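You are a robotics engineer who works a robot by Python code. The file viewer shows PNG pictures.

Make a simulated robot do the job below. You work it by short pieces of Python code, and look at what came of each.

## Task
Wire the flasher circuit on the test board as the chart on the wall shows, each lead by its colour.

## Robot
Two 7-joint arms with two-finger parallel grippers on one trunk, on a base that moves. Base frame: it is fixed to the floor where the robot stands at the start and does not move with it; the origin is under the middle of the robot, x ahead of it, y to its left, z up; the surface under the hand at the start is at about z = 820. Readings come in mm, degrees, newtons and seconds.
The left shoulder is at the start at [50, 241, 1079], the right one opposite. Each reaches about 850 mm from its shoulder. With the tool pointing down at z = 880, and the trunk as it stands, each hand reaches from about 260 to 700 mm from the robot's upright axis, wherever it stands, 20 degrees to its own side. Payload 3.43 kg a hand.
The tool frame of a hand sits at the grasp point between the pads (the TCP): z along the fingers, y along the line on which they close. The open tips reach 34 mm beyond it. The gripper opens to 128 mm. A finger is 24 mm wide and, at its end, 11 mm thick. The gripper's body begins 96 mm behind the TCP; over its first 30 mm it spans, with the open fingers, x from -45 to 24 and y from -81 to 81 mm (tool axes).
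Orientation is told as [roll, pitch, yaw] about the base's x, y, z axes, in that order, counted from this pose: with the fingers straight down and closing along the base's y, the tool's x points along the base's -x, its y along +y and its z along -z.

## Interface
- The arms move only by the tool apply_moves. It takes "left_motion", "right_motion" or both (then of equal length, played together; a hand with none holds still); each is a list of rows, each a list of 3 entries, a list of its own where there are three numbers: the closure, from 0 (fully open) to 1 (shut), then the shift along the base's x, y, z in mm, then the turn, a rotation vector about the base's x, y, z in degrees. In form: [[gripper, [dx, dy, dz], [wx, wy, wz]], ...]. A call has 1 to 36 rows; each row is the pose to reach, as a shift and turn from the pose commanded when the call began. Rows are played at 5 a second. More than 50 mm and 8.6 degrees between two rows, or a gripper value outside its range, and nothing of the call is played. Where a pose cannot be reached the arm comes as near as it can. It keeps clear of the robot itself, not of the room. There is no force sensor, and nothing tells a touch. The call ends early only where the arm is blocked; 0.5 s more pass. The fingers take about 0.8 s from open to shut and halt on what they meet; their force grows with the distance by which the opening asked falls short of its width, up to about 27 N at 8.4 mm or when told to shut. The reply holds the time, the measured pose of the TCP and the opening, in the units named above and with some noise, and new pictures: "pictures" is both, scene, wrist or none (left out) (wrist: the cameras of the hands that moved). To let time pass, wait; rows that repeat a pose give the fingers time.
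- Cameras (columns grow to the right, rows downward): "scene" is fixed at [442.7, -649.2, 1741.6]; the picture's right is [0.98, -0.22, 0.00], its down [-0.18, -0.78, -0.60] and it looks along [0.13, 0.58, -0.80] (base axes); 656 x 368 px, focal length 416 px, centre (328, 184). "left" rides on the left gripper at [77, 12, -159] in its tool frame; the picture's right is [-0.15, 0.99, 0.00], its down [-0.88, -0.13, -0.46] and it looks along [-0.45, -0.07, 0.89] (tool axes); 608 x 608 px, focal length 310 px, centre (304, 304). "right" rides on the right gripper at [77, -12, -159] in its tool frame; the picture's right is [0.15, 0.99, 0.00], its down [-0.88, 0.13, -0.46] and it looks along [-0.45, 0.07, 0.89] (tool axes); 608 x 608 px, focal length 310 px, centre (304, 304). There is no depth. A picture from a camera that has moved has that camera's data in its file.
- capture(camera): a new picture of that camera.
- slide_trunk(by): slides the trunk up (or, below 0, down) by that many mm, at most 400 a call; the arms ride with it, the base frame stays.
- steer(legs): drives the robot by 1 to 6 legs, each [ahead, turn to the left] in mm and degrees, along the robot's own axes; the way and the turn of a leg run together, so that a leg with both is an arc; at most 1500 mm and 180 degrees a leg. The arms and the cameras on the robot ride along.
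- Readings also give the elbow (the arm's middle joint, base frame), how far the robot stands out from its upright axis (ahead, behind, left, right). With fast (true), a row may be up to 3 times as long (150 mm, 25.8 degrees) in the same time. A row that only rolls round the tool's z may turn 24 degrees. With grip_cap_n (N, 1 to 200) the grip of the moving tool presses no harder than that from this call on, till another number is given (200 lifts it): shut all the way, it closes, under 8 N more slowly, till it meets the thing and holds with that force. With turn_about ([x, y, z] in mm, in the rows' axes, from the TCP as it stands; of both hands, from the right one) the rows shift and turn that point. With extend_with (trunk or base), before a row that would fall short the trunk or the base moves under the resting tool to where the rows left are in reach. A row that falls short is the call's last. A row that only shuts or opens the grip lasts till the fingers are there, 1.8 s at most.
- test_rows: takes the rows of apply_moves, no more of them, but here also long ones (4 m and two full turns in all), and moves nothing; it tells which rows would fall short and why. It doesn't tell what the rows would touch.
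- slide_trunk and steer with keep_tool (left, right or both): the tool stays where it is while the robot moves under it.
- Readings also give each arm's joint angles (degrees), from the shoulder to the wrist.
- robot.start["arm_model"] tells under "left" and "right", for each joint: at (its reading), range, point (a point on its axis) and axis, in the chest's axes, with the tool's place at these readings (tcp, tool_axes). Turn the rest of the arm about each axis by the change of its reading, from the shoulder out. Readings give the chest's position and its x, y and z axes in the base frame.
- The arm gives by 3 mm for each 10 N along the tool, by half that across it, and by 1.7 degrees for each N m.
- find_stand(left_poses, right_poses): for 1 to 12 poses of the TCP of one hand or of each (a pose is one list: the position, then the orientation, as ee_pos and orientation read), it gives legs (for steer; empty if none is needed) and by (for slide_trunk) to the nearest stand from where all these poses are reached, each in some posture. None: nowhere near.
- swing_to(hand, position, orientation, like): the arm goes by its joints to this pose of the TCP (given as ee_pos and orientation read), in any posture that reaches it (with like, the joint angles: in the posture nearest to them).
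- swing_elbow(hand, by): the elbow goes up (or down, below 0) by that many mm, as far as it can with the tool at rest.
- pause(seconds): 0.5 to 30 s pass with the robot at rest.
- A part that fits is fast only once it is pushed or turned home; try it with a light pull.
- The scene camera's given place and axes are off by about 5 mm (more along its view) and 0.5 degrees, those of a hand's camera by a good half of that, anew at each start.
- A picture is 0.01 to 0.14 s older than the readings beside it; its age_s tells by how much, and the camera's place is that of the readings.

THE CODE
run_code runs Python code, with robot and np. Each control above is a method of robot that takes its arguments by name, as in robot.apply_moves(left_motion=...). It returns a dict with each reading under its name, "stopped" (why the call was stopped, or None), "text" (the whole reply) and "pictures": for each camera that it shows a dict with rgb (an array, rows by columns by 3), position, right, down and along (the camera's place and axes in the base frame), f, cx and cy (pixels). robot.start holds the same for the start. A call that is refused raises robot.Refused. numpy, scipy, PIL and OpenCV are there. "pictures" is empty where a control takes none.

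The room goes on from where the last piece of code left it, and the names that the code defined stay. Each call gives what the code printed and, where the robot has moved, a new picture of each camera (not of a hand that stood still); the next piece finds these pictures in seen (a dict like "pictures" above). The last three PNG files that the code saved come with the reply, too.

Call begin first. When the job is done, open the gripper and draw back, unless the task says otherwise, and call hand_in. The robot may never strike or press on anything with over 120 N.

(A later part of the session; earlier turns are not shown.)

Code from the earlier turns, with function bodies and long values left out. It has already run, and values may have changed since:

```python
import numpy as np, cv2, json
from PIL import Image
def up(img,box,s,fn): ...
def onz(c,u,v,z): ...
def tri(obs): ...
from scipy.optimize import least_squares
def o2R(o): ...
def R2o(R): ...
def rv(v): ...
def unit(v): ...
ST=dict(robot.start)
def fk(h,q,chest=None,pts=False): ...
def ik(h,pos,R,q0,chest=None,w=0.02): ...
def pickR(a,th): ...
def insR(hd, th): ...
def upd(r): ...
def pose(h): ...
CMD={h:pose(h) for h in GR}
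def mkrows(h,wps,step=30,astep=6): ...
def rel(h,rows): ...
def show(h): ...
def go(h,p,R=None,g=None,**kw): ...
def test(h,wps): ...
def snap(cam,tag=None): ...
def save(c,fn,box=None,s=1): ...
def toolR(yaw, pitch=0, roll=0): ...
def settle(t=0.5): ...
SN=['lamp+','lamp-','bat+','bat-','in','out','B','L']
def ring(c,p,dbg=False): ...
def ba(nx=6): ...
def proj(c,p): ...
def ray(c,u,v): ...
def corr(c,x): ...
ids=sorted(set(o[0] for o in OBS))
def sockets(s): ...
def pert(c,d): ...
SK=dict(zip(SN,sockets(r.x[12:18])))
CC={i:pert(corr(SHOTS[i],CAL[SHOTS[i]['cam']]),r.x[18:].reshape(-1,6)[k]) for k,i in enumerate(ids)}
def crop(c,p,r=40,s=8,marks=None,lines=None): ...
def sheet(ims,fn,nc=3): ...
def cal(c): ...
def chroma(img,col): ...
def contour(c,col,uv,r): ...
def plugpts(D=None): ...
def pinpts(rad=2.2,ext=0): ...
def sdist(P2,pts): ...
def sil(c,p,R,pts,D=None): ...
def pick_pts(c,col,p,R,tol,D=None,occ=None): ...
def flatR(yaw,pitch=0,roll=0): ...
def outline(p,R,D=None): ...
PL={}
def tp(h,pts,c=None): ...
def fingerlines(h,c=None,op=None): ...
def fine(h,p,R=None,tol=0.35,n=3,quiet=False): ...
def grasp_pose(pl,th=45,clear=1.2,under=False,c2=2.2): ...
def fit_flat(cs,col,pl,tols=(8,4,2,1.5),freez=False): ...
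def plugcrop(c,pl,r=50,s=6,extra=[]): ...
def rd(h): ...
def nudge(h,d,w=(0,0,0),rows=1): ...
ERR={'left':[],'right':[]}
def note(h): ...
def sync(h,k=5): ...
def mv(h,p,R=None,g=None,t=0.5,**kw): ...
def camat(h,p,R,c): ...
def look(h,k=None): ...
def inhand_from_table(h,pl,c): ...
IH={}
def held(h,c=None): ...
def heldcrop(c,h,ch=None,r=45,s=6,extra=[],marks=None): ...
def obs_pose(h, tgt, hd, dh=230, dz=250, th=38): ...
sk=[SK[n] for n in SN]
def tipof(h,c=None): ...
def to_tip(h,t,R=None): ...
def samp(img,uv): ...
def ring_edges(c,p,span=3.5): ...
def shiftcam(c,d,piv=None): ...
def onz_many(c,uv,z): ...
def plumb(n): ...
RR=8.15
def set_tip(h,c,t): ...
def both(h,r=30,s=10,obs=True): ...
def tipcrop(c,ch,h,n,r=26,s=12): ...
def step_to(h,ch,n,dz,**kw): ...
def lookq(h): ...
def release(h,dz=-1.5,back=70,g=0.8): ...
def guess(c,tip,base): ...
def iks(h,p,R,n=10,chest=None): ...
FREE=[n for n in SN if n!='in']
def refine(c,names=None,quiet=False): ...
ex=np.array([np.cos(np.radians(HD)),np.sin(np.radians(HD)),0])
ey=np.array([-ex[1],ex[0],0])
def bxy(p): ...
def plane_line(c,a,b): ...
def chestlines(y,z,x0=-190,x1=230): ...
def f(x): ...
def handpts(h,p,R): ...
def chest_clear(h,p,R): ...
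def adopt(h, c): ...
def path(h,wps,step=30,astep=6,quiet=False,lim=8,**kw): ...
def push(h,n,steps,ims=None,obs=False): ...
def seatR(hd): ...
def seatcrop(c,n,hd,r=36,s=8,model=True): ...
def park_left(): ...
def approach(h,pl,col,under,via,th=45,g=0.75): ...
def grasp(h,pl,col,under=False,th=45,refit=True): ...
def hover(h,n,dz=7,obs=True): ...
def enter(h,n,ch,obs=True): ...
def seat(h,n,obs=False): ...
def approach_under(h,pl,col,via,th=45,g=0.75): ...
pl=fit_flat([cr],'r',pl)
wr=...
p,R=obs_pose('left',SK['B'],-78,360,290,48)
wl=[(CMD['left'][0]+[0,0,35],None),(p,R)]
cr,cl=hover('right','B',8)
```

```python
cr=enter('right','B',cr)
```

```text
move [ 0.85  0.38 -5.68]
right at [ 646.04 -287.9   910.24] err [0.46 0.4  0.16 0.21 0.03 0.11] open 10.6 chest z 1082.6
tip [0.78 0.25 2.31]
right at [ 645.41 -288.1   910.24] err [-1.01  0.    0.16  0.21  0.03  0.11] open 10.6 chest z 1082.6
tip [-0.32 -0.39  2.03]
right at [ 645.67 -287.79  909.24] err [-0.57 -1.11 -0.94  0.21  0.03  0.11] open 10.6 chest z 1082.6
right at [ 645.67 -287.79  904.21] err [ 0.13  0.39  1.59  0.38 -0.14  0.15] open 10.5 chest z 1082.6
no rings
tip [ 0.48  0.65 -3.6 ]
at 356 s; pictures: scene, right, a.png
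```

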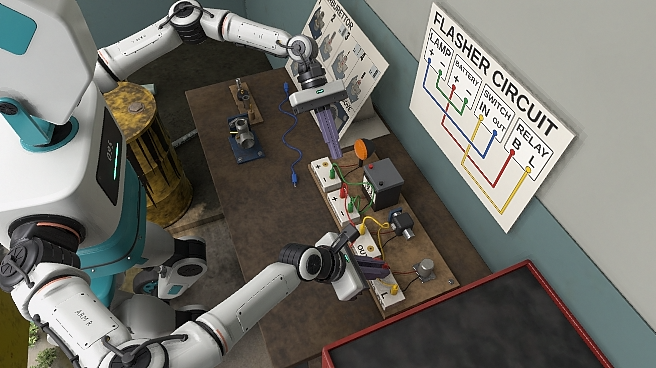

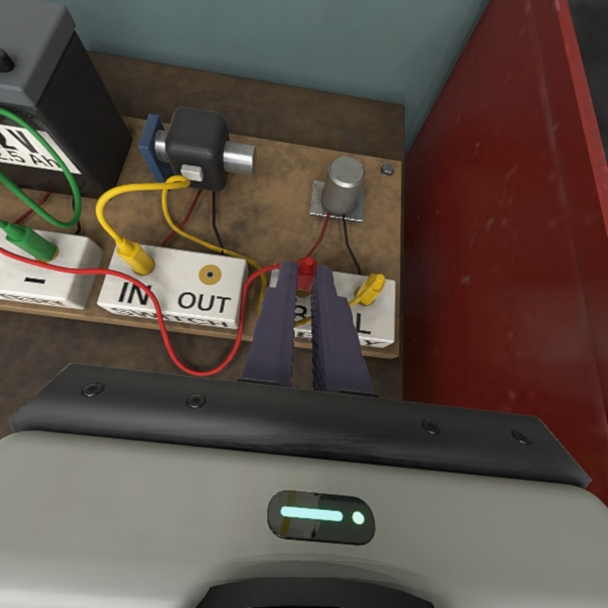

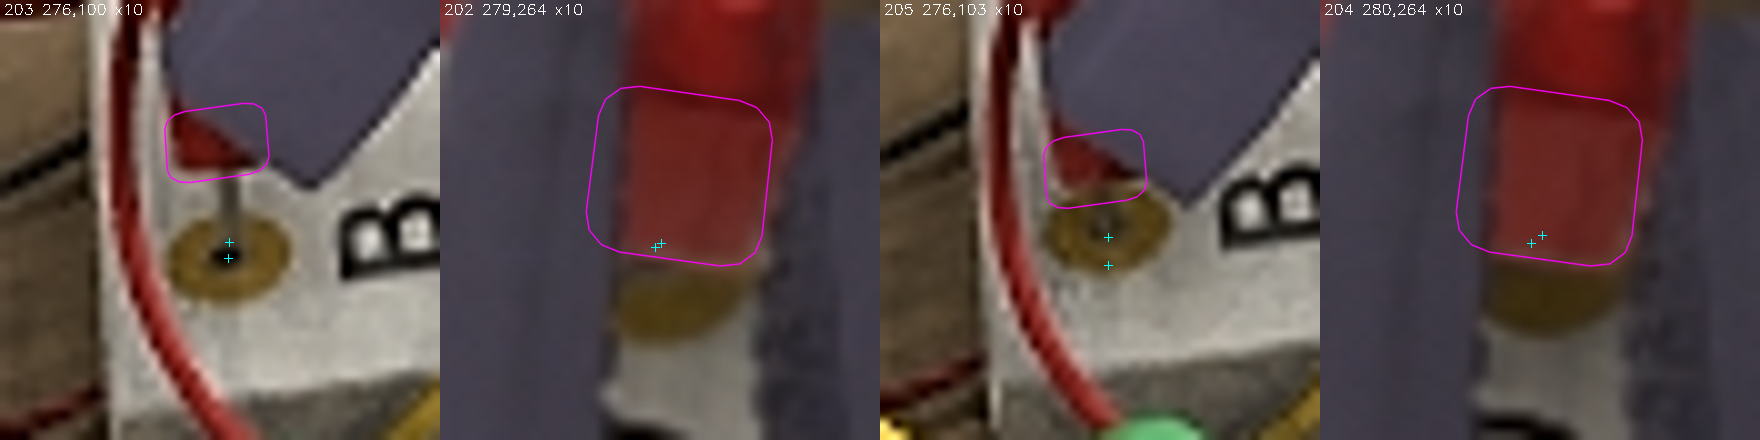

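```python
RES=0.25
def ortho(c,ctr,hw,hh):
    a=np.arange(-hw,hw+1e-6,RES);b=np.arange(-hh,hh+1e-6,RES)
    G=ctr+(-ey)*a[None,:,None]+(-ex)*b[:,None,None]
    uv=proj(c,G.reshape(-1,3)).reshape(len(b),len(a),2)
    g=c['rgb'].astype(np.float32).mean(2)
    ok=uv.min()>1 and uv.max()<607
    return samp(g,uv).astype(np.float32),ok
LB={n:SK[n]-ex*19.5 for n in SN}
REF={}
for n in SN:
    ps=[]
    for i in ids:
        c=CC[i];p,ok=ortho(c,LB[n],14,8.5)
        d=LB[n]-c['position']
        if ok and p.max()>150 and np.percentile(p,40)>140 and np.linalg.norm(d)<380: ps.append((p-p.mean())/p.std())
    m=np.median(ps,0);good=[p for p in ps if (p*m).mean()/m.std()>0.9];REF[n]=np.mean(good,0).astype(np.float32);print(n,len(ps),len(good))
Image.fromarray(np.hstack([np.clip(128+50*REF[n],0,255).astype(np.uint8) for n in SN])).save('b.png')
def labels(c,sr=5,thr=0.86):
    out={}
    for n in SN:
        if (LB[n]-c['position'])@c['along']<50: continue
        p,ok=ortho(c,LB[n],14+sr,8.5+sr)
        if not ok: continue
        M=cv2.matchTemplate(p,REF[n],cv2.TM_CCOEFF_NORMED);j,i=np.unravel_index(M.argmax(),M.shape)
        if M[j,i]<thr or i in(0,M.shape[1]-1) or j in(0,M.shape[0]-1): continue
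        q=lambda a,b,c_:0.5*(a-c_)/(a-2*b+c_)
        di=(i+q(*M[j,i-1:i+2]))*RES-sr;dj=(j+q(*M[j-1:j+2,i]))*RES-sr
        out[n]=(proj(c,LB[n]-ey*di-ex*dj),M[j,i])
    return out
def refine(c,names=None,quiet=False):
    names=names or FREE;c0=c;piv=c['hand'][0] if 'hand' in c else None
    x=np.zeros(7);pri=np.array([2,2,3,.25,.25,.25]);E={};Lb={};r=None
    for it in range(3):
        c=shiftcam(c0,x,piv);Lb=labels(c,8 if it==0 else 3)
        ob=[(SK[n],o[:2]) for n in names for o in [ring(c,SK[n])] if o] if it==0 else []
        E={n:np.array(e) for n in names for e in [ring_edges(c,SK[n])] if len(e)>=14} if it else {}
        if not(E or Lb or ob): continue
        def f(x):
            cc=shiftcam(c0,x,piv)
            return np.concatenate([(np.linalg.norm(onz_many(cc,e,SK[n][2])-SK[n],axis=1)-RR-x[6])/.4 for n,e in E.items()]+[(proj(cc,LB[n])-u)/.15 for n,(u,s) in Lb.items()]+[(proj(cc,p)-u)/.2 for p,u in ob]+[x[:6]/pri,[x[6]/.2]])
        r=least_squares(f,x,loss='soft_l1');x=r.x
    c=shiftcam(c0,x,piv)
    if r is None: print('no landmarks')
    elif not quiet: print(c['cam'],c['id'],'shift',x,{n:len(e) for n,e in E.items()},{n:(round(float(s),2),np.round(proj(c,LB[n])-u,2).tolist()) for n,(u,s) in Lb.items()})
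    return c
for i in(202,204,205,186,157): c=refine(CC[i]);print(tipof('right',c)-SK['B'] if i in(202,204) else '')
```

```text
lamp+ 9 9
lamp- 10 10
bat+ 14 14
bat- 15 15
in 12 12
out 8 8
B 4 4
L 2 2
right 202 shift [-0.29 -0.3   0.3   0.2   0.08 -0.19 -0.06] {'out': 40} {'bat-': (0.91, [-0.01, -0.03]), 'out': (0.99, [0.05, -0.09])}
[-0.66 -0.6   2.31]
right 204 shift [-0.42 -0.56  0.96  0.22  0.06 -0.09 -0.07] {'out': 40} {'bat-': (0.91, [-0.02, -0.03]), 'out': (0.99, [0.08, -0.08])}
[ 0.02  0.23 -2.65]
left 205 shift [-0.04  1.26 -0.39  0.01 -0.    0.03  0.  ] {} {'bat-': (0.88, [0.01, 0.02]), 'out': (0.93, [-0.01, -0.01])}

right 186 shift [ 0.01  0.46 -0.09 -0.08 -0.05 -0.17 -0.09] {'lamp+': 39, 'out': 35} {'lamp+': (0.97, [-0.03, -0.07]), 'lamp-': (0.93, [0.06, -0.02]), 'bat+': (0.92, [0.01, -0.14]), 'bat-': (0.92, [-0.04, -0.02]), 'in': (0.96, [0.09, 0.05])}

left 157 shift [ 1.44  0.06  0.51  0.15  0.04 -0.02 -0.1 ] {'lamp+': 21, 'B': 26} {'lamp+': (0.98, [-0.0, -0.07]), 'lamp-': (0.98, [0.02, -0.08]), 'bat+': (0.97, [-0.04, 0.01]), 'out': (0.96, [0.0, -0.01])}
at 356 s; pictures: b.png
```

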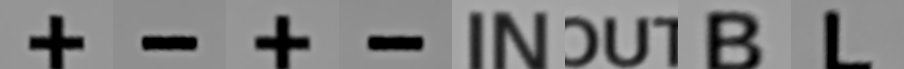

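```python
FREE.remove('B');ok=seat('right','B',True);print(ok)
```

```text
cmd tip [ 0.48  0.49 -7.71] seen [ 0.66  0.63 -7.48] read [0.33 1.69 1.09] open 10.5
cmd tip [  0.48   0.49 -11.71] seen [ 0.64  0.6  -8.85] read [-1.17  0.39  3.59] open 10.5
cmd tip [  0.48   0.49 -14.71] seen [ 0.7   0.57 -9.91] read [-0.17 -1.11  5.29] open 10.5
cmd tip [  0.48   0.49 -16.71] seen [  0.66   0.47 -10.19] read [-0.17 -1.21  6.79] open 10.5
cmd tip [  0.48   0.49 -18.21] seen [  0.82   0.58 -13.94] read [-0.17 -0.51  4.99] open 10.5
cmd tip [  0.48   0.49 -19.71] seen [  0.82   0.56 -14.42] read [-0.47 -0.21  5.99] open 10.5
cmd tip [  0.48   0.49 -21.21] seen [  0.86   0.56 -14.4 ] read [-0.47 -0.11  7.39] open 10.5
bottomed -14.399329927660915 lag 5.724362408828938
cmd tip [  0.48   0.49 -13.98] seen [  0.86   0.56 -14.28] read [-0.07 -0.21  0.47] open 10.5
cmd tip [  0.48   0.49 -19.48] seen [  0.92   0.63 -14.61] read [-0.37 -0.11  5.77] open 10.5
cmd tip [  0.48   0.49 -15.48] seen [  0.89   0.6  -14.44] read [-0.17 -0.21  1.87] open 10.5
True
at 368 s; pictures: scene, right, a.png
```

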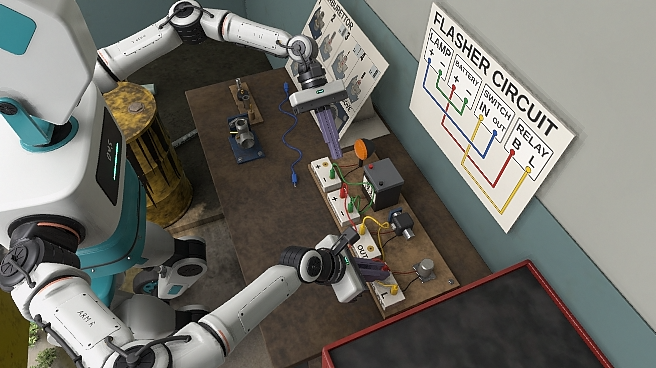

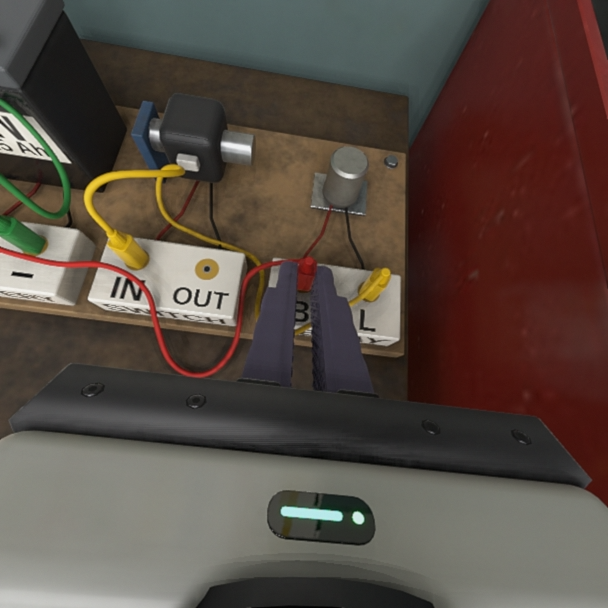

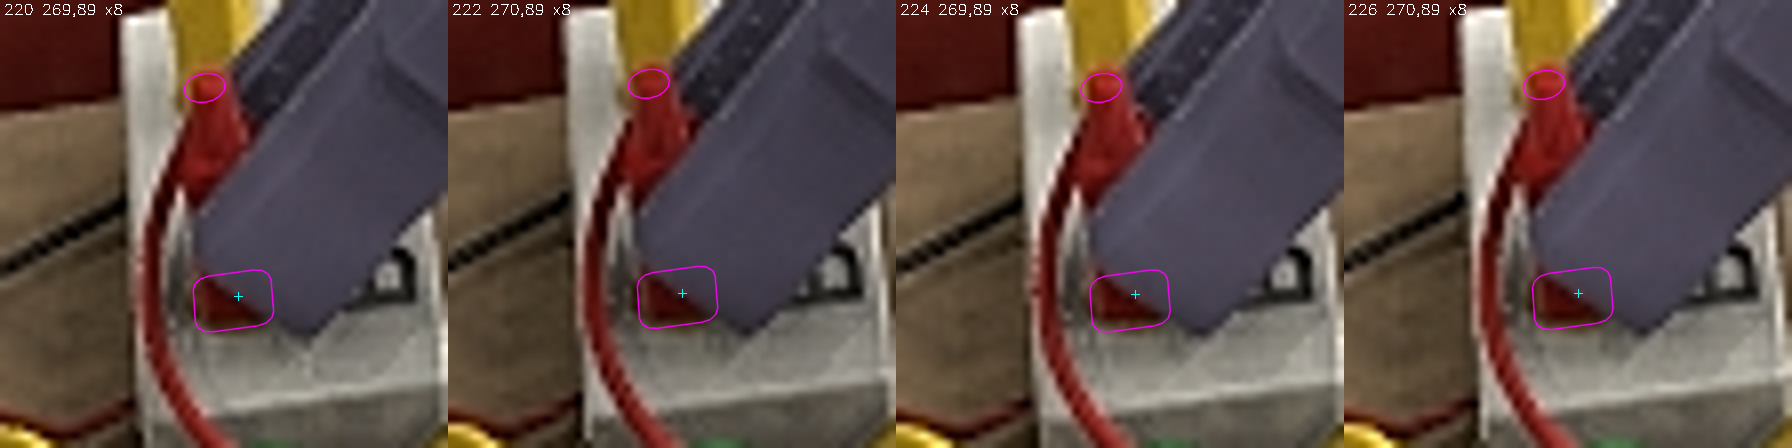

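```python
release('right',dz=1.0,back=80,g=0.82)
cl=refine(look('left',1),quiet=True);cr=refine(look('right',1),quiet=True)
sheet([seatcrop(cl,'B',9.5),seatcrop(cl,'B',9.5,model=False),seatcrop(cr,'B',9.5)],'a.png',3)
pl=np.r_[PL['bR'][:2],825.3,PL['bR'][3],0,0]
p,R=grasp_pose(pl,45);print(ik('left',p,R,ST['left_joint angles']))
for hd in(9.5,0,-10,-20):
    R=toolR(hd,45);p=SK['out']+[0,0,-14]-R@np.array([15.3,0,54]);print(hd,ik('left',p,R,[100,0,-100,50,-100,70,-100]))
```

```text
right at [ 589.87 -297.13  950.  ] err [ 0.33  0.23  0.2   0.3  -0.05  0.18] open 23.6 chest z 1082.9
(array([ 72.17,  37.02, -72.82,  77.89, -65.69,  70.04, -63.86]), np.float64(0.013233853409597686))
9.5 (array([  85.62,  -23.  ,  -90.01,   47.01, -139.36,   69.37,  -96.2 ]), np.float64(46.77078853930681))
0 (array([  85.86,  -23.  ,  -90.02,   45.72, -137.51,   66.61, -104.15]), np.float64(28.790682724570587))
-10 (array([  86.45,  -23.  ,  -90.06,   43.52, -133.64,   63.14, -113.93]), np.float64(11.019274521412159))
-20 (array([  92.9 ,  -21.23, -101.79,   44.14, -116.51,   54.06, -120.91]), np.float64(0.04354101917359145))
at 372 s; pictures: scene, right, a.png
```

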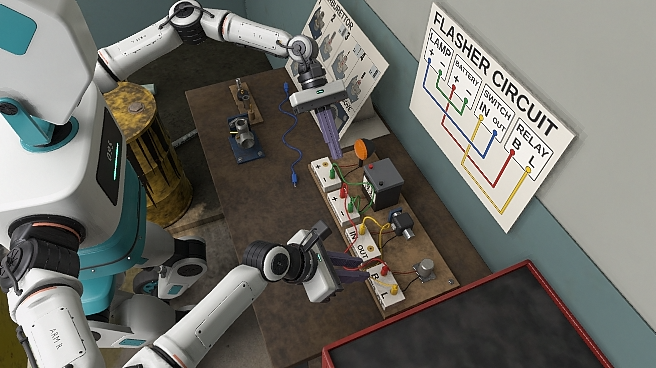

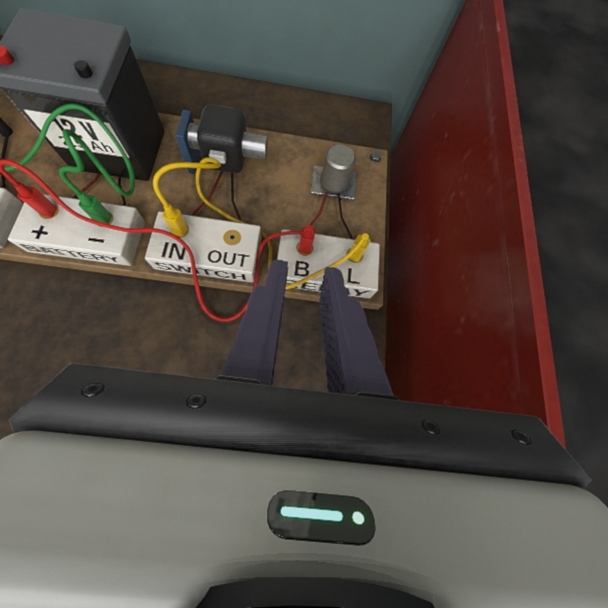

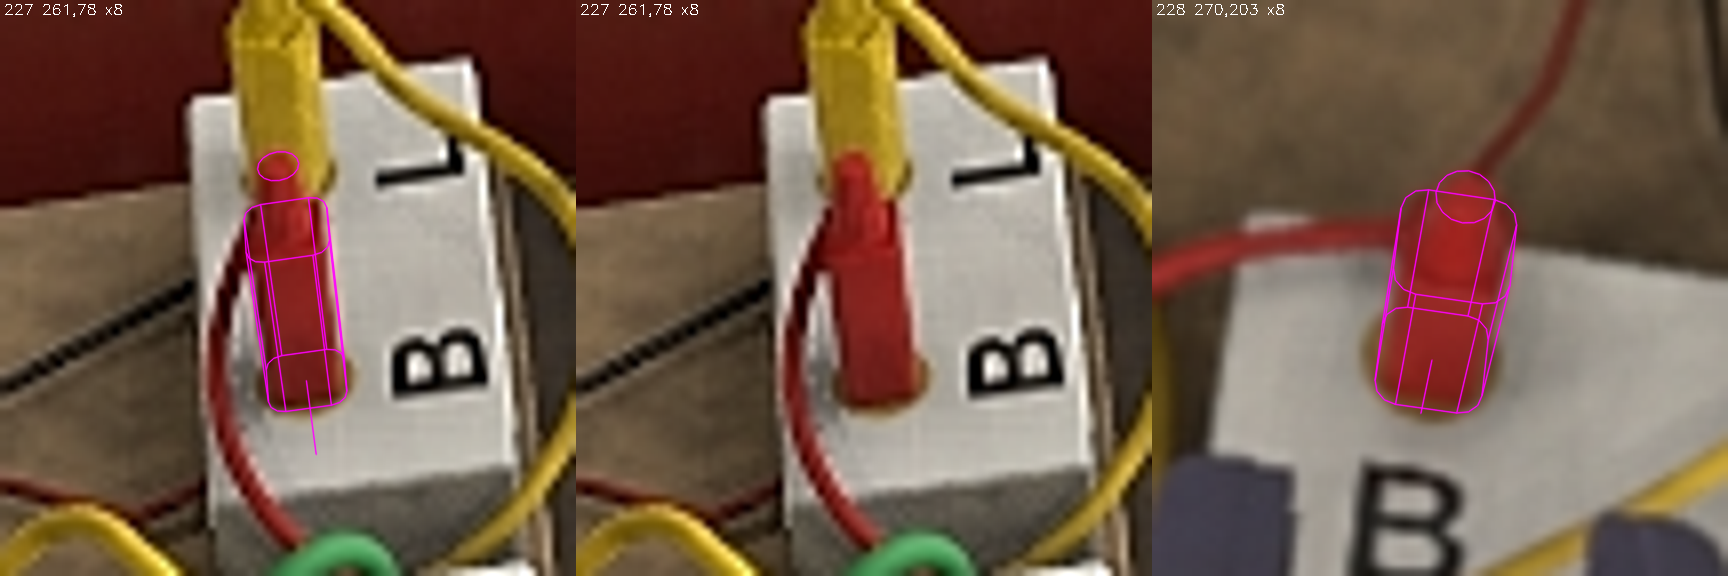

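```python
wr=[((540,-290,1060),toolR(195,-35)),((440,-420,1110),toolR(205,-25))]
test('right',wr);path('right',wr)
pl=approach('left',pl,'b',False,[((540,70,1010),toolR(90,-45))])
p,R=grasp_pose(np.array([490,-320,825.3,-84,0,0]),45);print(ik('left',p,R,ST['left_joint angles']))
```

```text
every row is in reach
right pos [ 440.5 -420.  1109.6] ori [-0.3, 25.0, -155.3] err [ 0.5  0.  -0.4] [ 0.2  0.1 -0.2] open 23.6 q [144.8, 75.5, -109.4, 94.3, -71.4, 97.5, -2.8] elb [112.5, -535.8, 1156.0] chest [-0.1, -0.2, 1082.4]
every row is in reach
left pos [527.8  75.6 923.7] ori [0.0, 45.3, 84.1] err [-0.49  0.06  1.07] [-0.3  0.   0.1] open 32.1 q [101.5, 37.7, -106.9, 79.2, -36.5, 61.2, -70.9] elb [302.9, 416.5, 1127.9] chest [-0.2, -0.0, 1079.8]
left at [528.29  75.54 892.63] err [ 0.31  0.86  0.87  0.01  0.14 -0.03] open 32.1 chest z 1079.8
fit [524.12  40.39 -96.07 825.3 ] n [106] rms 0.21
left at [527.79  74.93 874.63] err [0.51 0.47 0.27 0.01 0.14 0.02] open 32.1 chest z 1079.8
fit [524.05  40.68 -96.3  825.3 ] n [112] rms 0.21
left at [527.86  75.2  862.63] err [-0.26  0.    0.47 -0.08  0.15  0.26] open 32.1 chest z 1079.8
fit [523.92  40.65 -96.26 825.3 ] n [121] rms 0.22
(array([ 82.29, -12.62, -90.79,  56.59, -81.86,  43.53, -21.33]), np.float64(0.02350640864544943))
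at 381 s; pictures: scene, right, left, a.png
```

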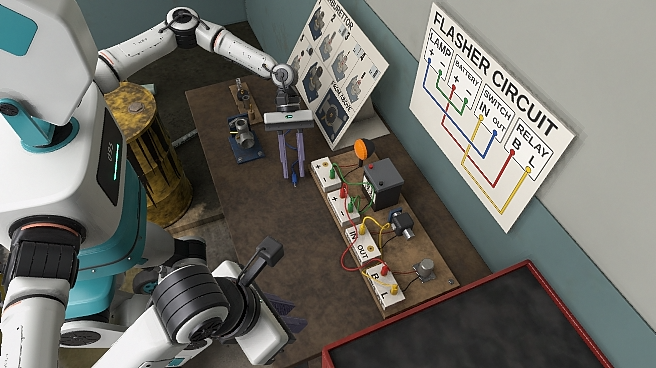

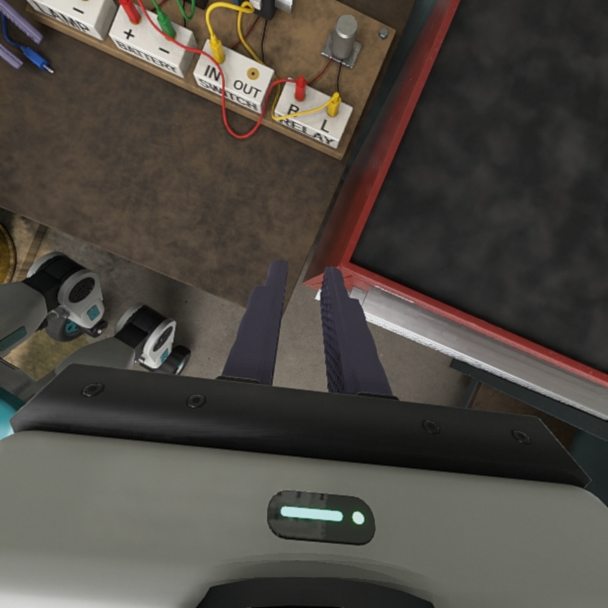

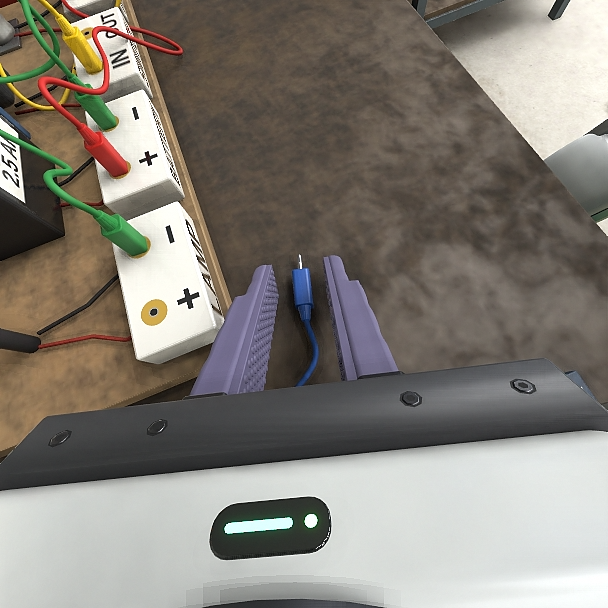

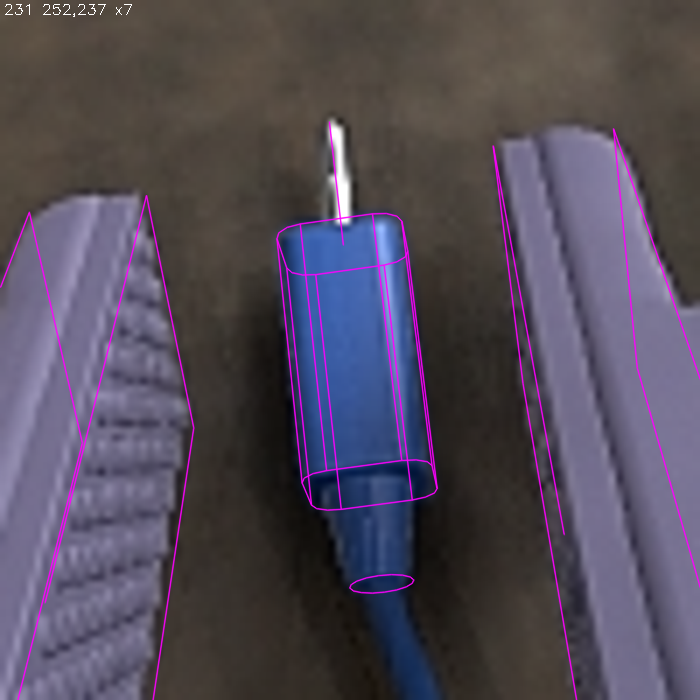

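```python
grasp('left',pl,'b')
def gp(x,y,hd,dz):
    p,R=grasp_pose(np.array([x,y,825.3,hd,0,0]),45,c2=2.6);return p+[0,0,dz],R
wl=[gp(505,-20,-90,25),gp(495,-150,-85,20),gp(490,-315,-84,15)]
test('left',wl+[gp(490,-315,-84,0)])
path('left',wl,step=15,astep=3);settle();note('left')
s1=snap('scene');save(s1,'a.png',(200,90,440,350),4)
```

```text
left at [527.75  75.56 855.63] err [ 0.55 -0.56  0.97 -0.08  0.15  0.22] open 32.1 chest z 1079.8
left at [527.75  75.56 852.63] err [-0.15 -0.16 -0.43 -0.08  0.15  0.22] open 32.1 chest z 1079.8
fit [524.1   40.4  -95.79 825.3 ] n [125] rms 0.26
in hand [ 5.4  -0.02 44.32]
left at [527.75  75.56 852.63] err [ 0.05  0.04 -0.23 -0.09  0.08 -0.01] open 10.6 chest z 1079.8
left at [527.75  75.56 882.63] err [-0.35  0.64  1.17 -0.09  0.08 -0.01] open 10.6 chest z 1080.4
every row is in reach
left pos [ 485.2 -282.1  867.3] ori [0.1, 45.0, 95.7] err [-1.13 -2.03 -0.33] [-0.   0.1 -0.4] open 10.6 q [98.4, -15.0, -114.5, 57.9, -44.9, 30.8, -32.0] elb [341.3, 143.1, 1116.9] chest [-0.4, -0.3, 1082.1]
at 392 s; pictures: scene, left, g.png, a.png
```

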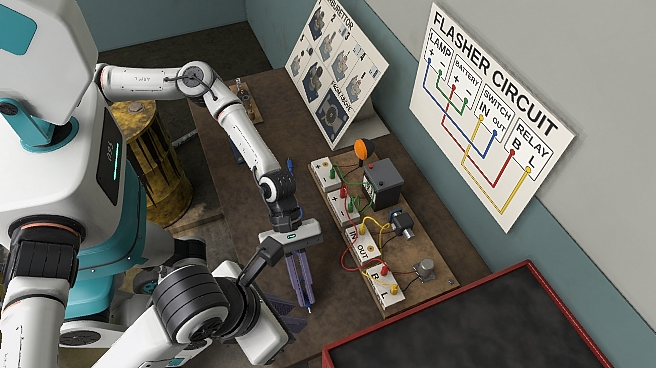

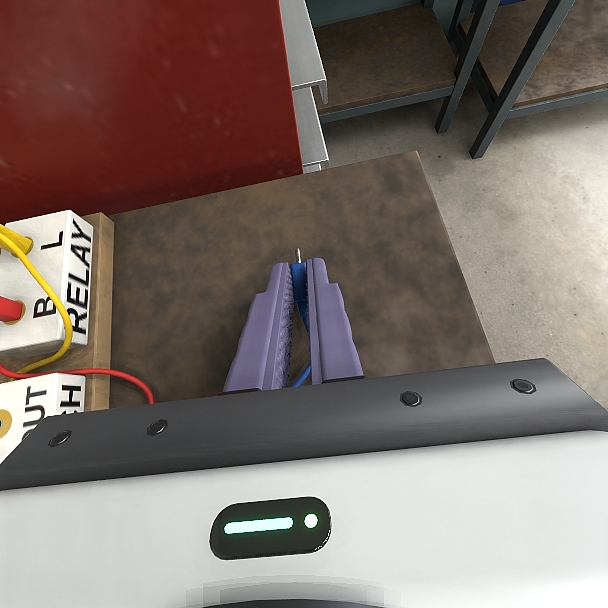

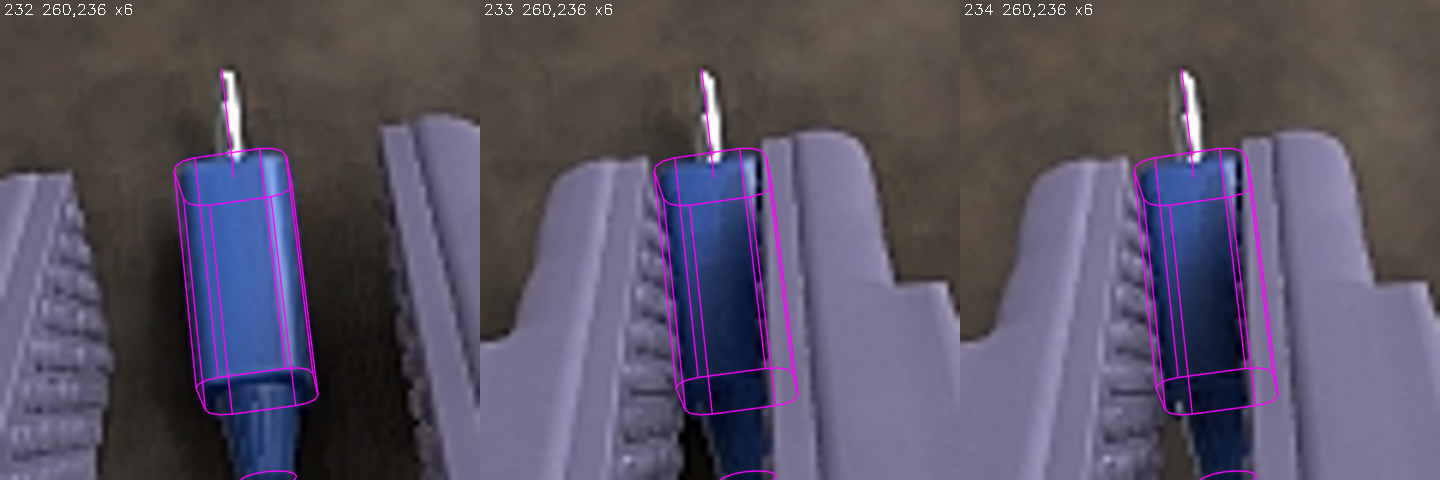

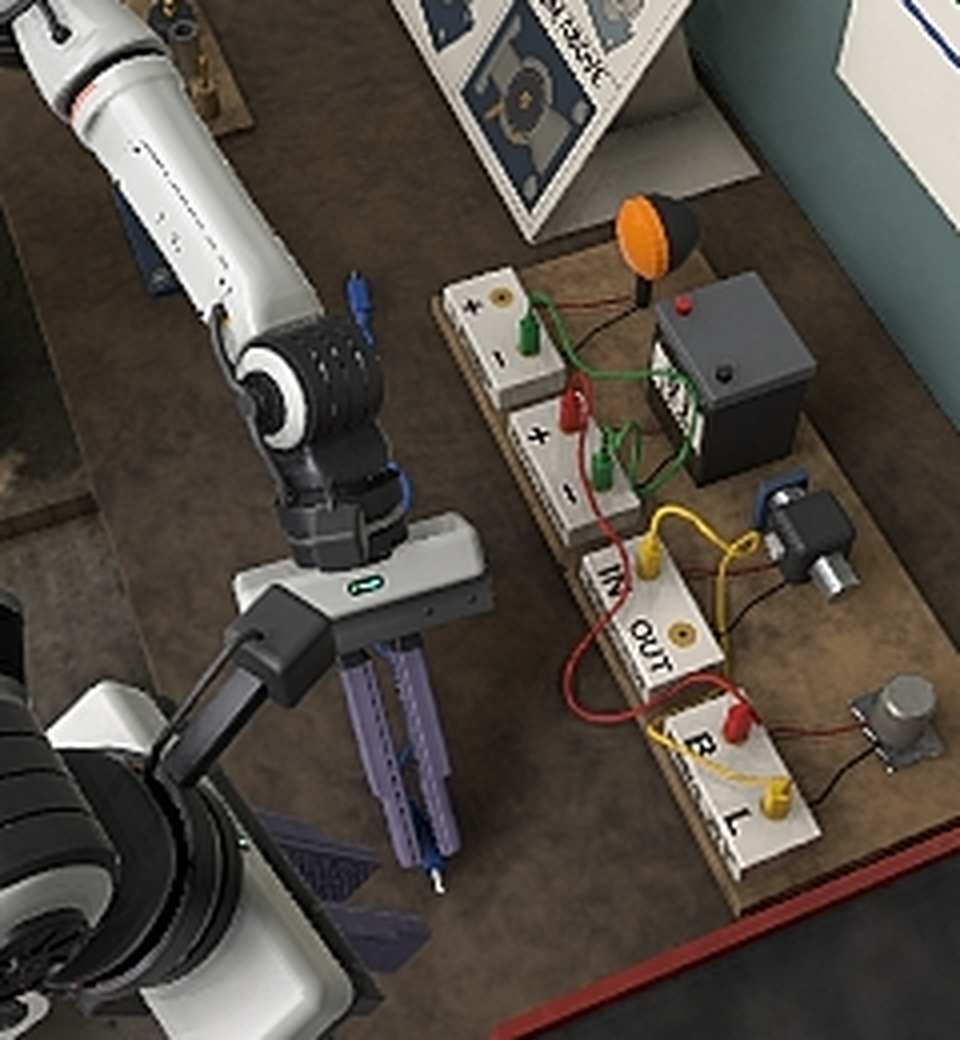

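```python
p,R=gp(490,-315,-84,0.3);mv('left',p,R,step=5)
mv('left',p,R,g=0.75);mv('left',p+[0,0,35],R,step=12)
c=refine(look('left',3),quiet=True);plR=fit_flat([c],'b',np.array([490,-315,825.3,-84,0,0]));sheet([plugcrop(c,plR,45,7)],'a.png',1)
wl=[(p+[0,40,110],R),((500,0,1030),toolR(90,-35)),((470,250,1080),toolR(80,-25),1.0)]
test('left',wl);path('left',wl);settle();ERR['left']=[];note('left')
cl=refine(look('left',1),quiet=True)
wr=[((500,-300,1050),toolR(240,0)),((500,-290,990),toolR(270,30))]
test('right',wr);path('right',wr)
approach_under('right',plR,'b',[])
```

```text
left at [ 486.33 -280.07  852.93] err [ 0.37 -0.83  0.67  0.11 -0.06 -0.13] open 10.5 chest z 1082.1
left at [ 486.33 -280.07  852.93] err [ 1.57 -0.73 -0.73  0.11 -0.06 -0.13] open 31.4 chest z 1082.1
left at [ 486.33 -280.07  887.93] err [ 0.27  0.27 -0.23  0.11 -0.06 -0.13] open 31.4 chest z 1086.5
fit [ 490.82 -314.15  -85.24  825.3 ] n [107] rms 0.20
every row is in reach
left pos [ 469.6  247.6 1080.7] ori [0.0, 24.9, 80.0] err [-0.4 -2.4  0.7] [ 0.1 -0.   0. ] open 0.0 q [129.7, 49.5, -112.6, 79.5, -43.2, 94.6, -68.7] elb [217.7, 462.8, 1220.2] chest [-0.1, -2.2, 1086.7]
every row is in reach
right pos [ 501.2 -289.8  990.6] ori [-0.1, -30.1, -90.3] err [1.2 0.2 0.6] [-0.1  0.1 -0.4] open 23.6 q [123.6, 29.7, -120.4, 87.2, -80.6, 103.0, -43.2] elb [285.8, -379.5, 1230.4] chest [-0.6, -0.9, 1086.0]
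every row is in reach
right pos [ 486.9 -279.6  921.9] ori [0.0, -45.0, -85.7] err [-1.   -0.45 -0.73] [-0.  -0.  -0.5] open 31.3 q [117.0, 21.4, -126.5, 94.5, -89.3, 102.6, -32.3] elb [318.8, -339.9, 1207.5] chest [-0.7, -1.1, 1086.0]
right at [ 487.9  -279.15  897.63] err [ 0.4   1.55 -0.93  0.1   0.01 -0.36] open 31.3 chest z 1086.0
right 238 shift [-0.46 -0.4  -0.41 -0.    0.01 -0.02  0.  ] {} {'B': (0.93, [-0.0, -0.0])}
hand-cmd [-0.25  0.65 -0.98] [-0.72  0.25 -1.38]
fit [ 490.71 -312.63  -84.7   825.3 ] n [72] rms 0.27
right at [ 487.9  -279.15  877.63] err [-0.9   0.75  0.27  0.1   0.01 -0.36] open 31.3 chest z 1086.0
right 239 shift [-0.03 -0.03 -0.05 -0.    0.   -0.    0.  ] {} {'B': (0.88, [-0.0, -0.0])}
hand-cmd [-0.47  0.68 -0.56] [-0.5   0.65 -0.61]
fit [ 490.14 -312.16  -84.82  825.3 ] n [68] rms 0.33
right at [ 487.9  -279.15  862.63] err [ 1.1  -0.45 -0.63  0.1   0.01 -0.36] open 31.3 chest z 1086.0
no landmarks
hand-cmd [-0.08  0.4  -0.58] [-0.08  0.4  -0.58]
fit [ 490.07 -312.2   -84.71  825.3 ] n [67] rms 0.41
at 411 s; pictures: scene, right, left, a.png
```

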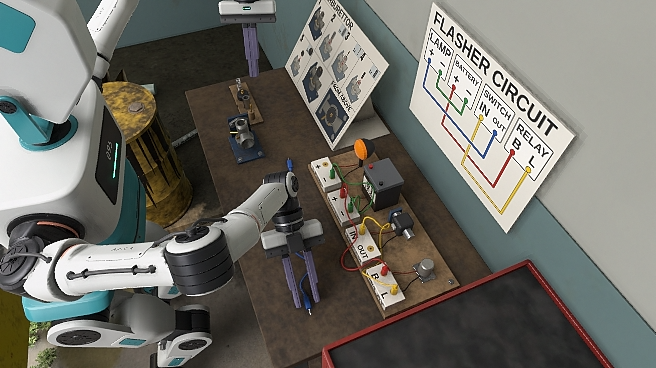

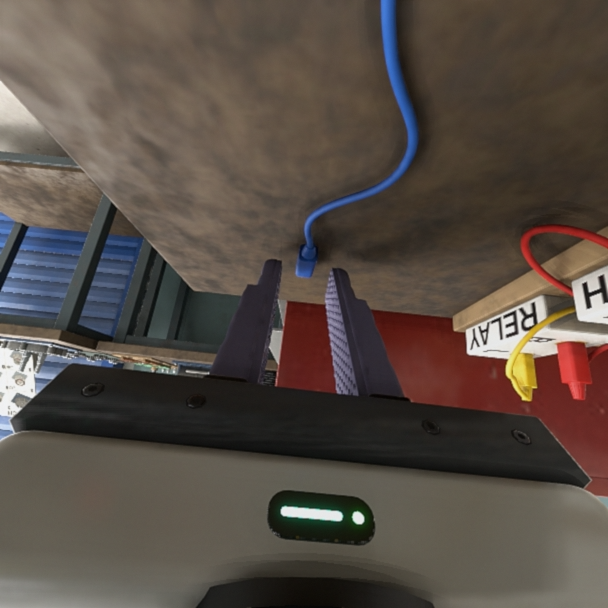

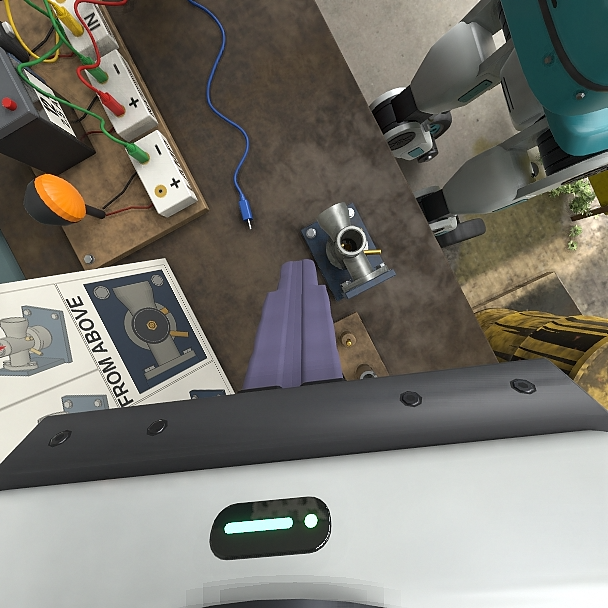

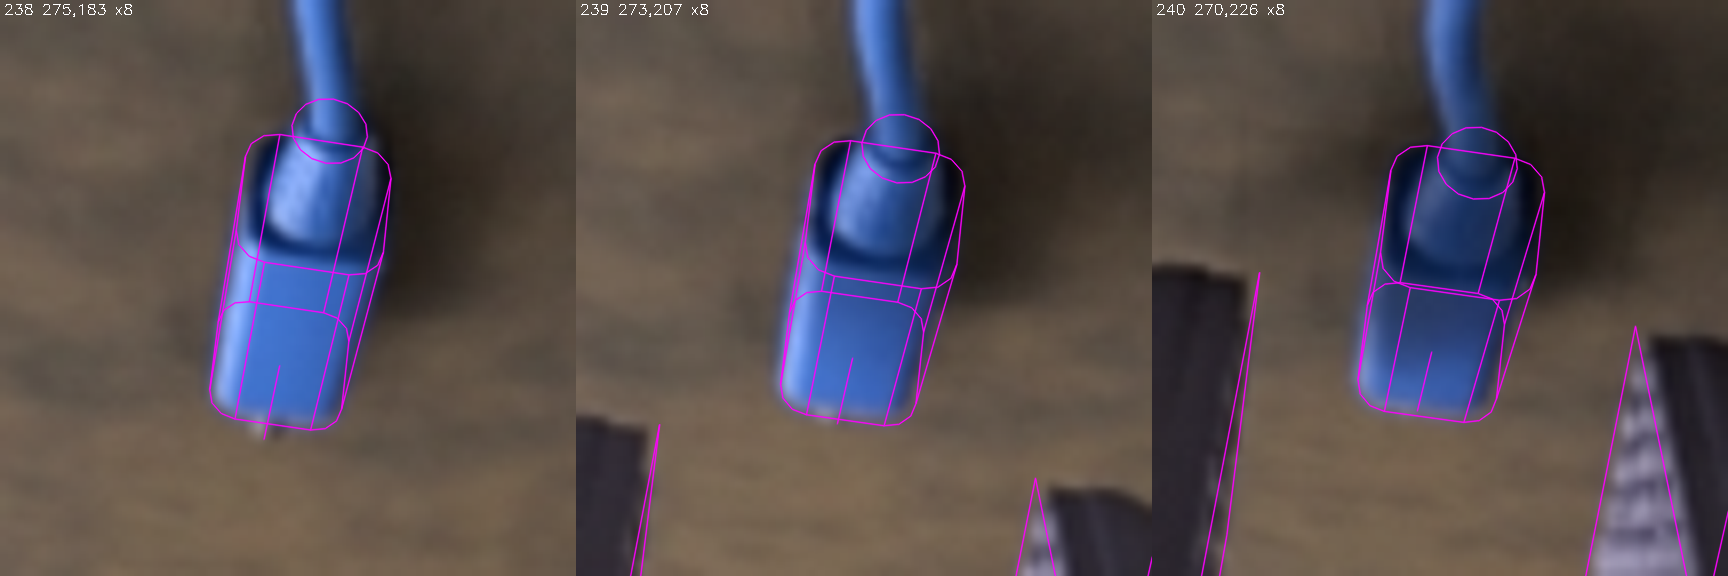

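```python
print(sync('right',4));pl=np.array([490.2,-312.7,825.3,-84.9,0,0])
grasp('right',pl,'b',under=True,refit=False)
R=toolR(189.5,-45)
wr=[((505,-250,920),toolR(-98,33)),((535,-230,950),toolR(-128,5)),((570,-225,960),toolR(-155,-25)),(to_tip('right',SK['out']+[-38,-6,50],R),R)]
test('right',wr);path('right',wr,step=15,astep=5);settle();ERR['right']=[];note('right')
p,R=obs_pose('left',SK['out'],-77,310,300,43);print(p)
wl=[(p+[-40,60,50],toolR(95,-38)),(p,R)]
test('left',wl);path('left',wl);settle();ERR['left']=[];note('left')
cl=refine(look('left',1));cr=lookq('right')
sheet([heldcrop(cl,'right',cr,r=45,s=8,marks=sk),heldcrop(cr,'right',r=45,s=8,marks=sk)],'a.png',2)
```

```text
[-0.08  0.4  -0.58  0.1   0.01 -0.36]
right at [ 487.08 -277.71  855.63] err [ 0.52 -2.59  0.97  0.11 -0.06 -0.03] open 31.3 chest z 1086.0
right at [ 487.08 -277.71  852.63] err [-0.08 -2.49 -0.33  0.09  0.08 -0.17] open 31.3 chest z 1086.0
in hand [-4.3  -0.04 43.42]
right at [ 487.08 -277.71  852.63] err [-0.08 -2.49 -0.33  0.09  0.08 -0.17] open 10.8 chest z 1086.0
right at [ 487.08 -277.71  882.63] err [ 0.62  0.11  0.57 -0.21  0.05 -0.27] open 10.8 chest z 1085.8
every row is in reach
right pos [ 596.7 -229.1  956.7] ori [-0.1, 45.1, -170.6] err [ 1.   -1.82  0.14] [ 0.1 -0.1 -0. ] open 10.8 q [116.9, 52.9, -116.8, 109.9, -114.7, 50.8, 59.5] elb [233.4, -479.8, 1169.7] chest [-0.7, -1.0, 1085.8]
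[614.88  39.24 993.13]
every row is in reach
left pos [615.6  36.4 992.4] ori [0.4, 43.2, 103.3] err [ 0.72 -2.84 -0.73] [-0.3  0.2  0. ] open 0.0 q [109.1, 24.8, -110.8, 64.1, -35.9, 56.6, -52.4] elb [326.9, 353.8, 1175.2] chest [0.4, 0.4, 1086.2]
left 244 shift [ 0.47  0.47 -1.16  0.06 -0.01  0.05  0.  ] {} {'B': (0.97, [-0.0, 0.0])}
at 425 s; pictures: scene, right, left, g.png, a.png
```

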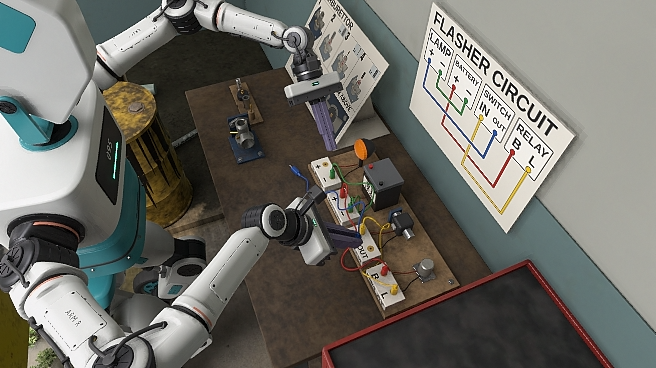

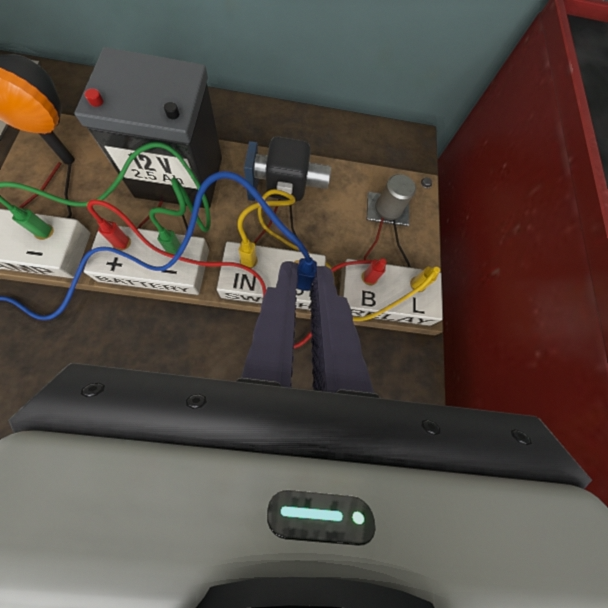

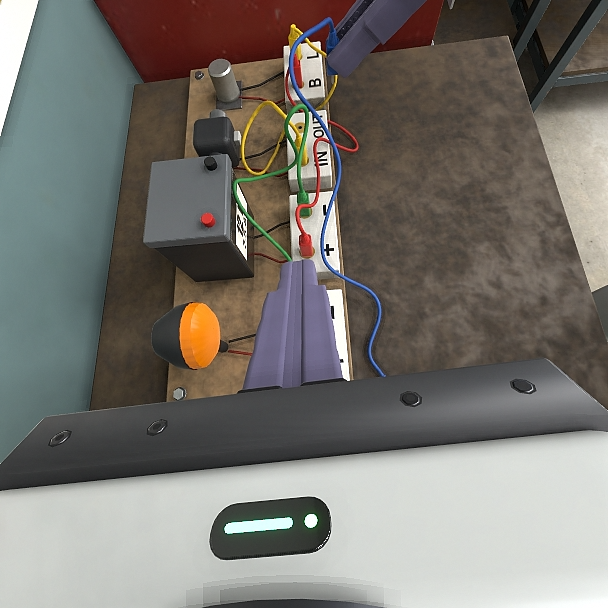

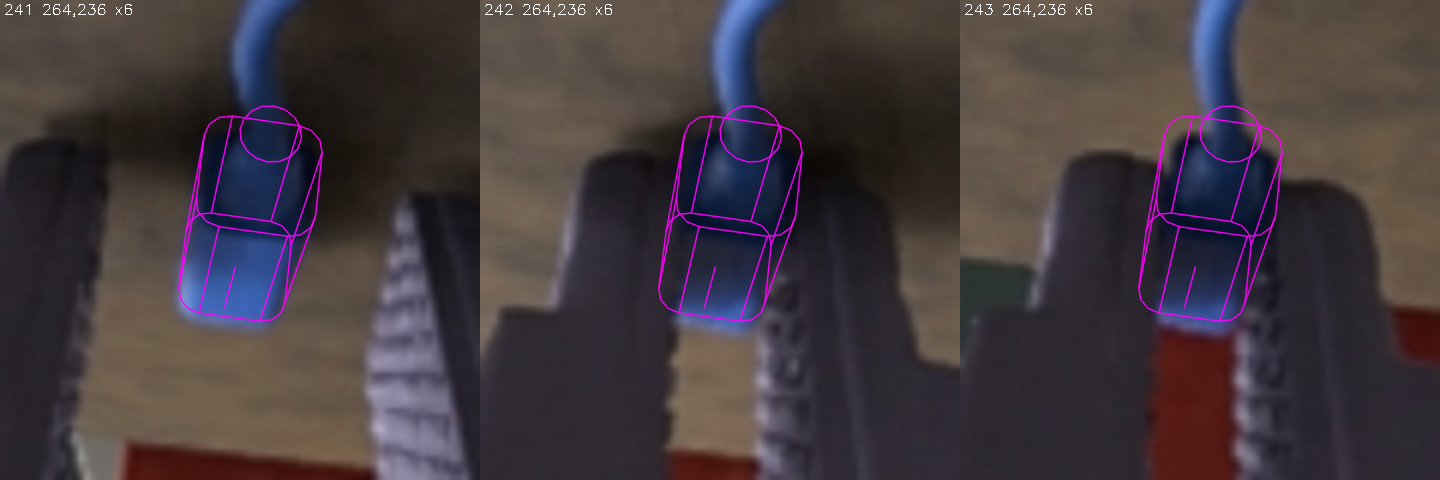

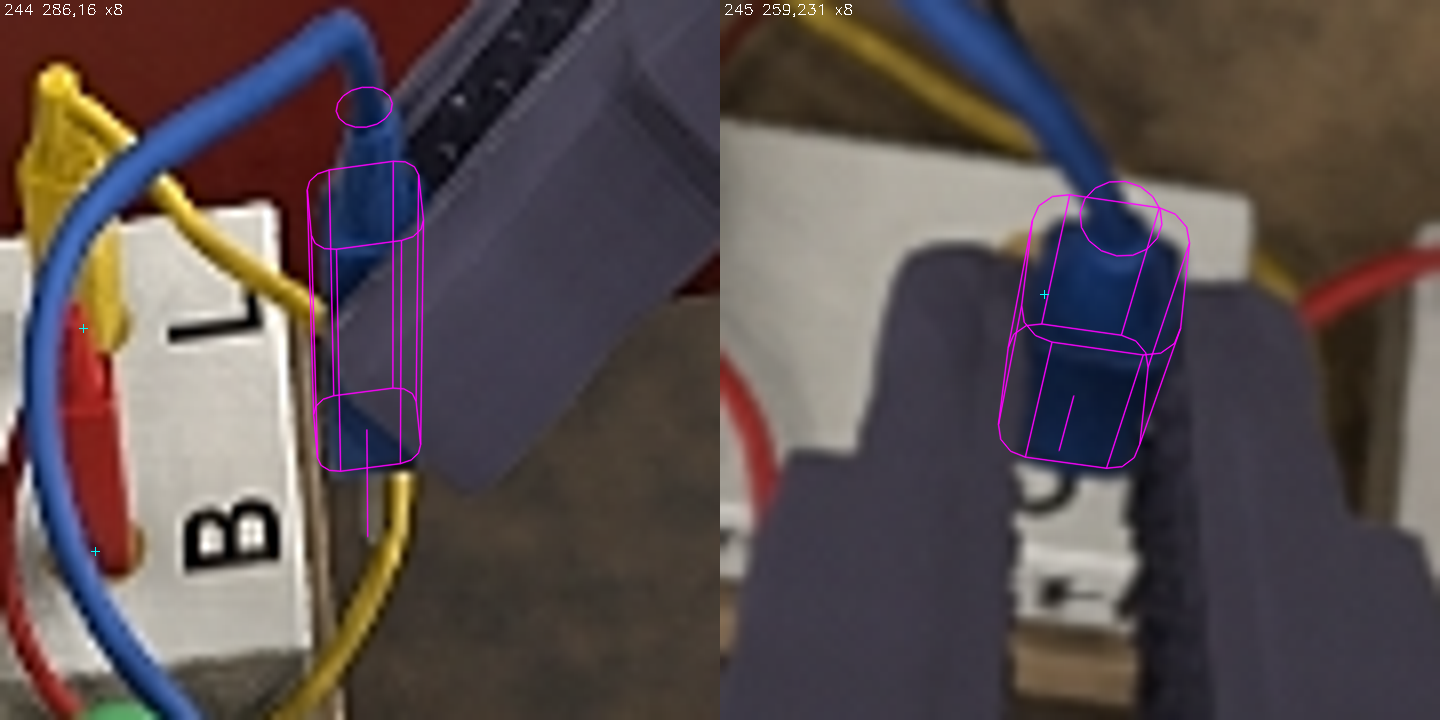

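```python
IH['right']=(IH['right'][0]+IH['right'][1][:,0]*0.6+IH['right'][1][:,2]*0.8,IH['right'][1])
print(adopt('right',cr))
cr,cl=hover('right','out',8);save(cl,'b.png',(180,0,420,260),4);refine(cr);
```

```text
[ 0.12 -1.57  0.36]
left 247 shift [ 0.57  1.14 -0.84  0.04 -0.02 -0.    0.  ] {} {'bat+': (0.97, [-0.01, 0.01]), 'out': (0.91, [0.0, -0.0])}
tip [-0.33 -0.47  5.93]
right 246 shift [ 0.02 -0.07 -0.03  0.03  0.01  0.01  0.  ] {} {'bat+': (0.98, [0.0, -0.02]), 'B': (0.98, [-0.0, 0.19]), 'L': (0.89, [0.0, -0.13])}
at 428 s; pictures: scene, right, a.png, b.png
```

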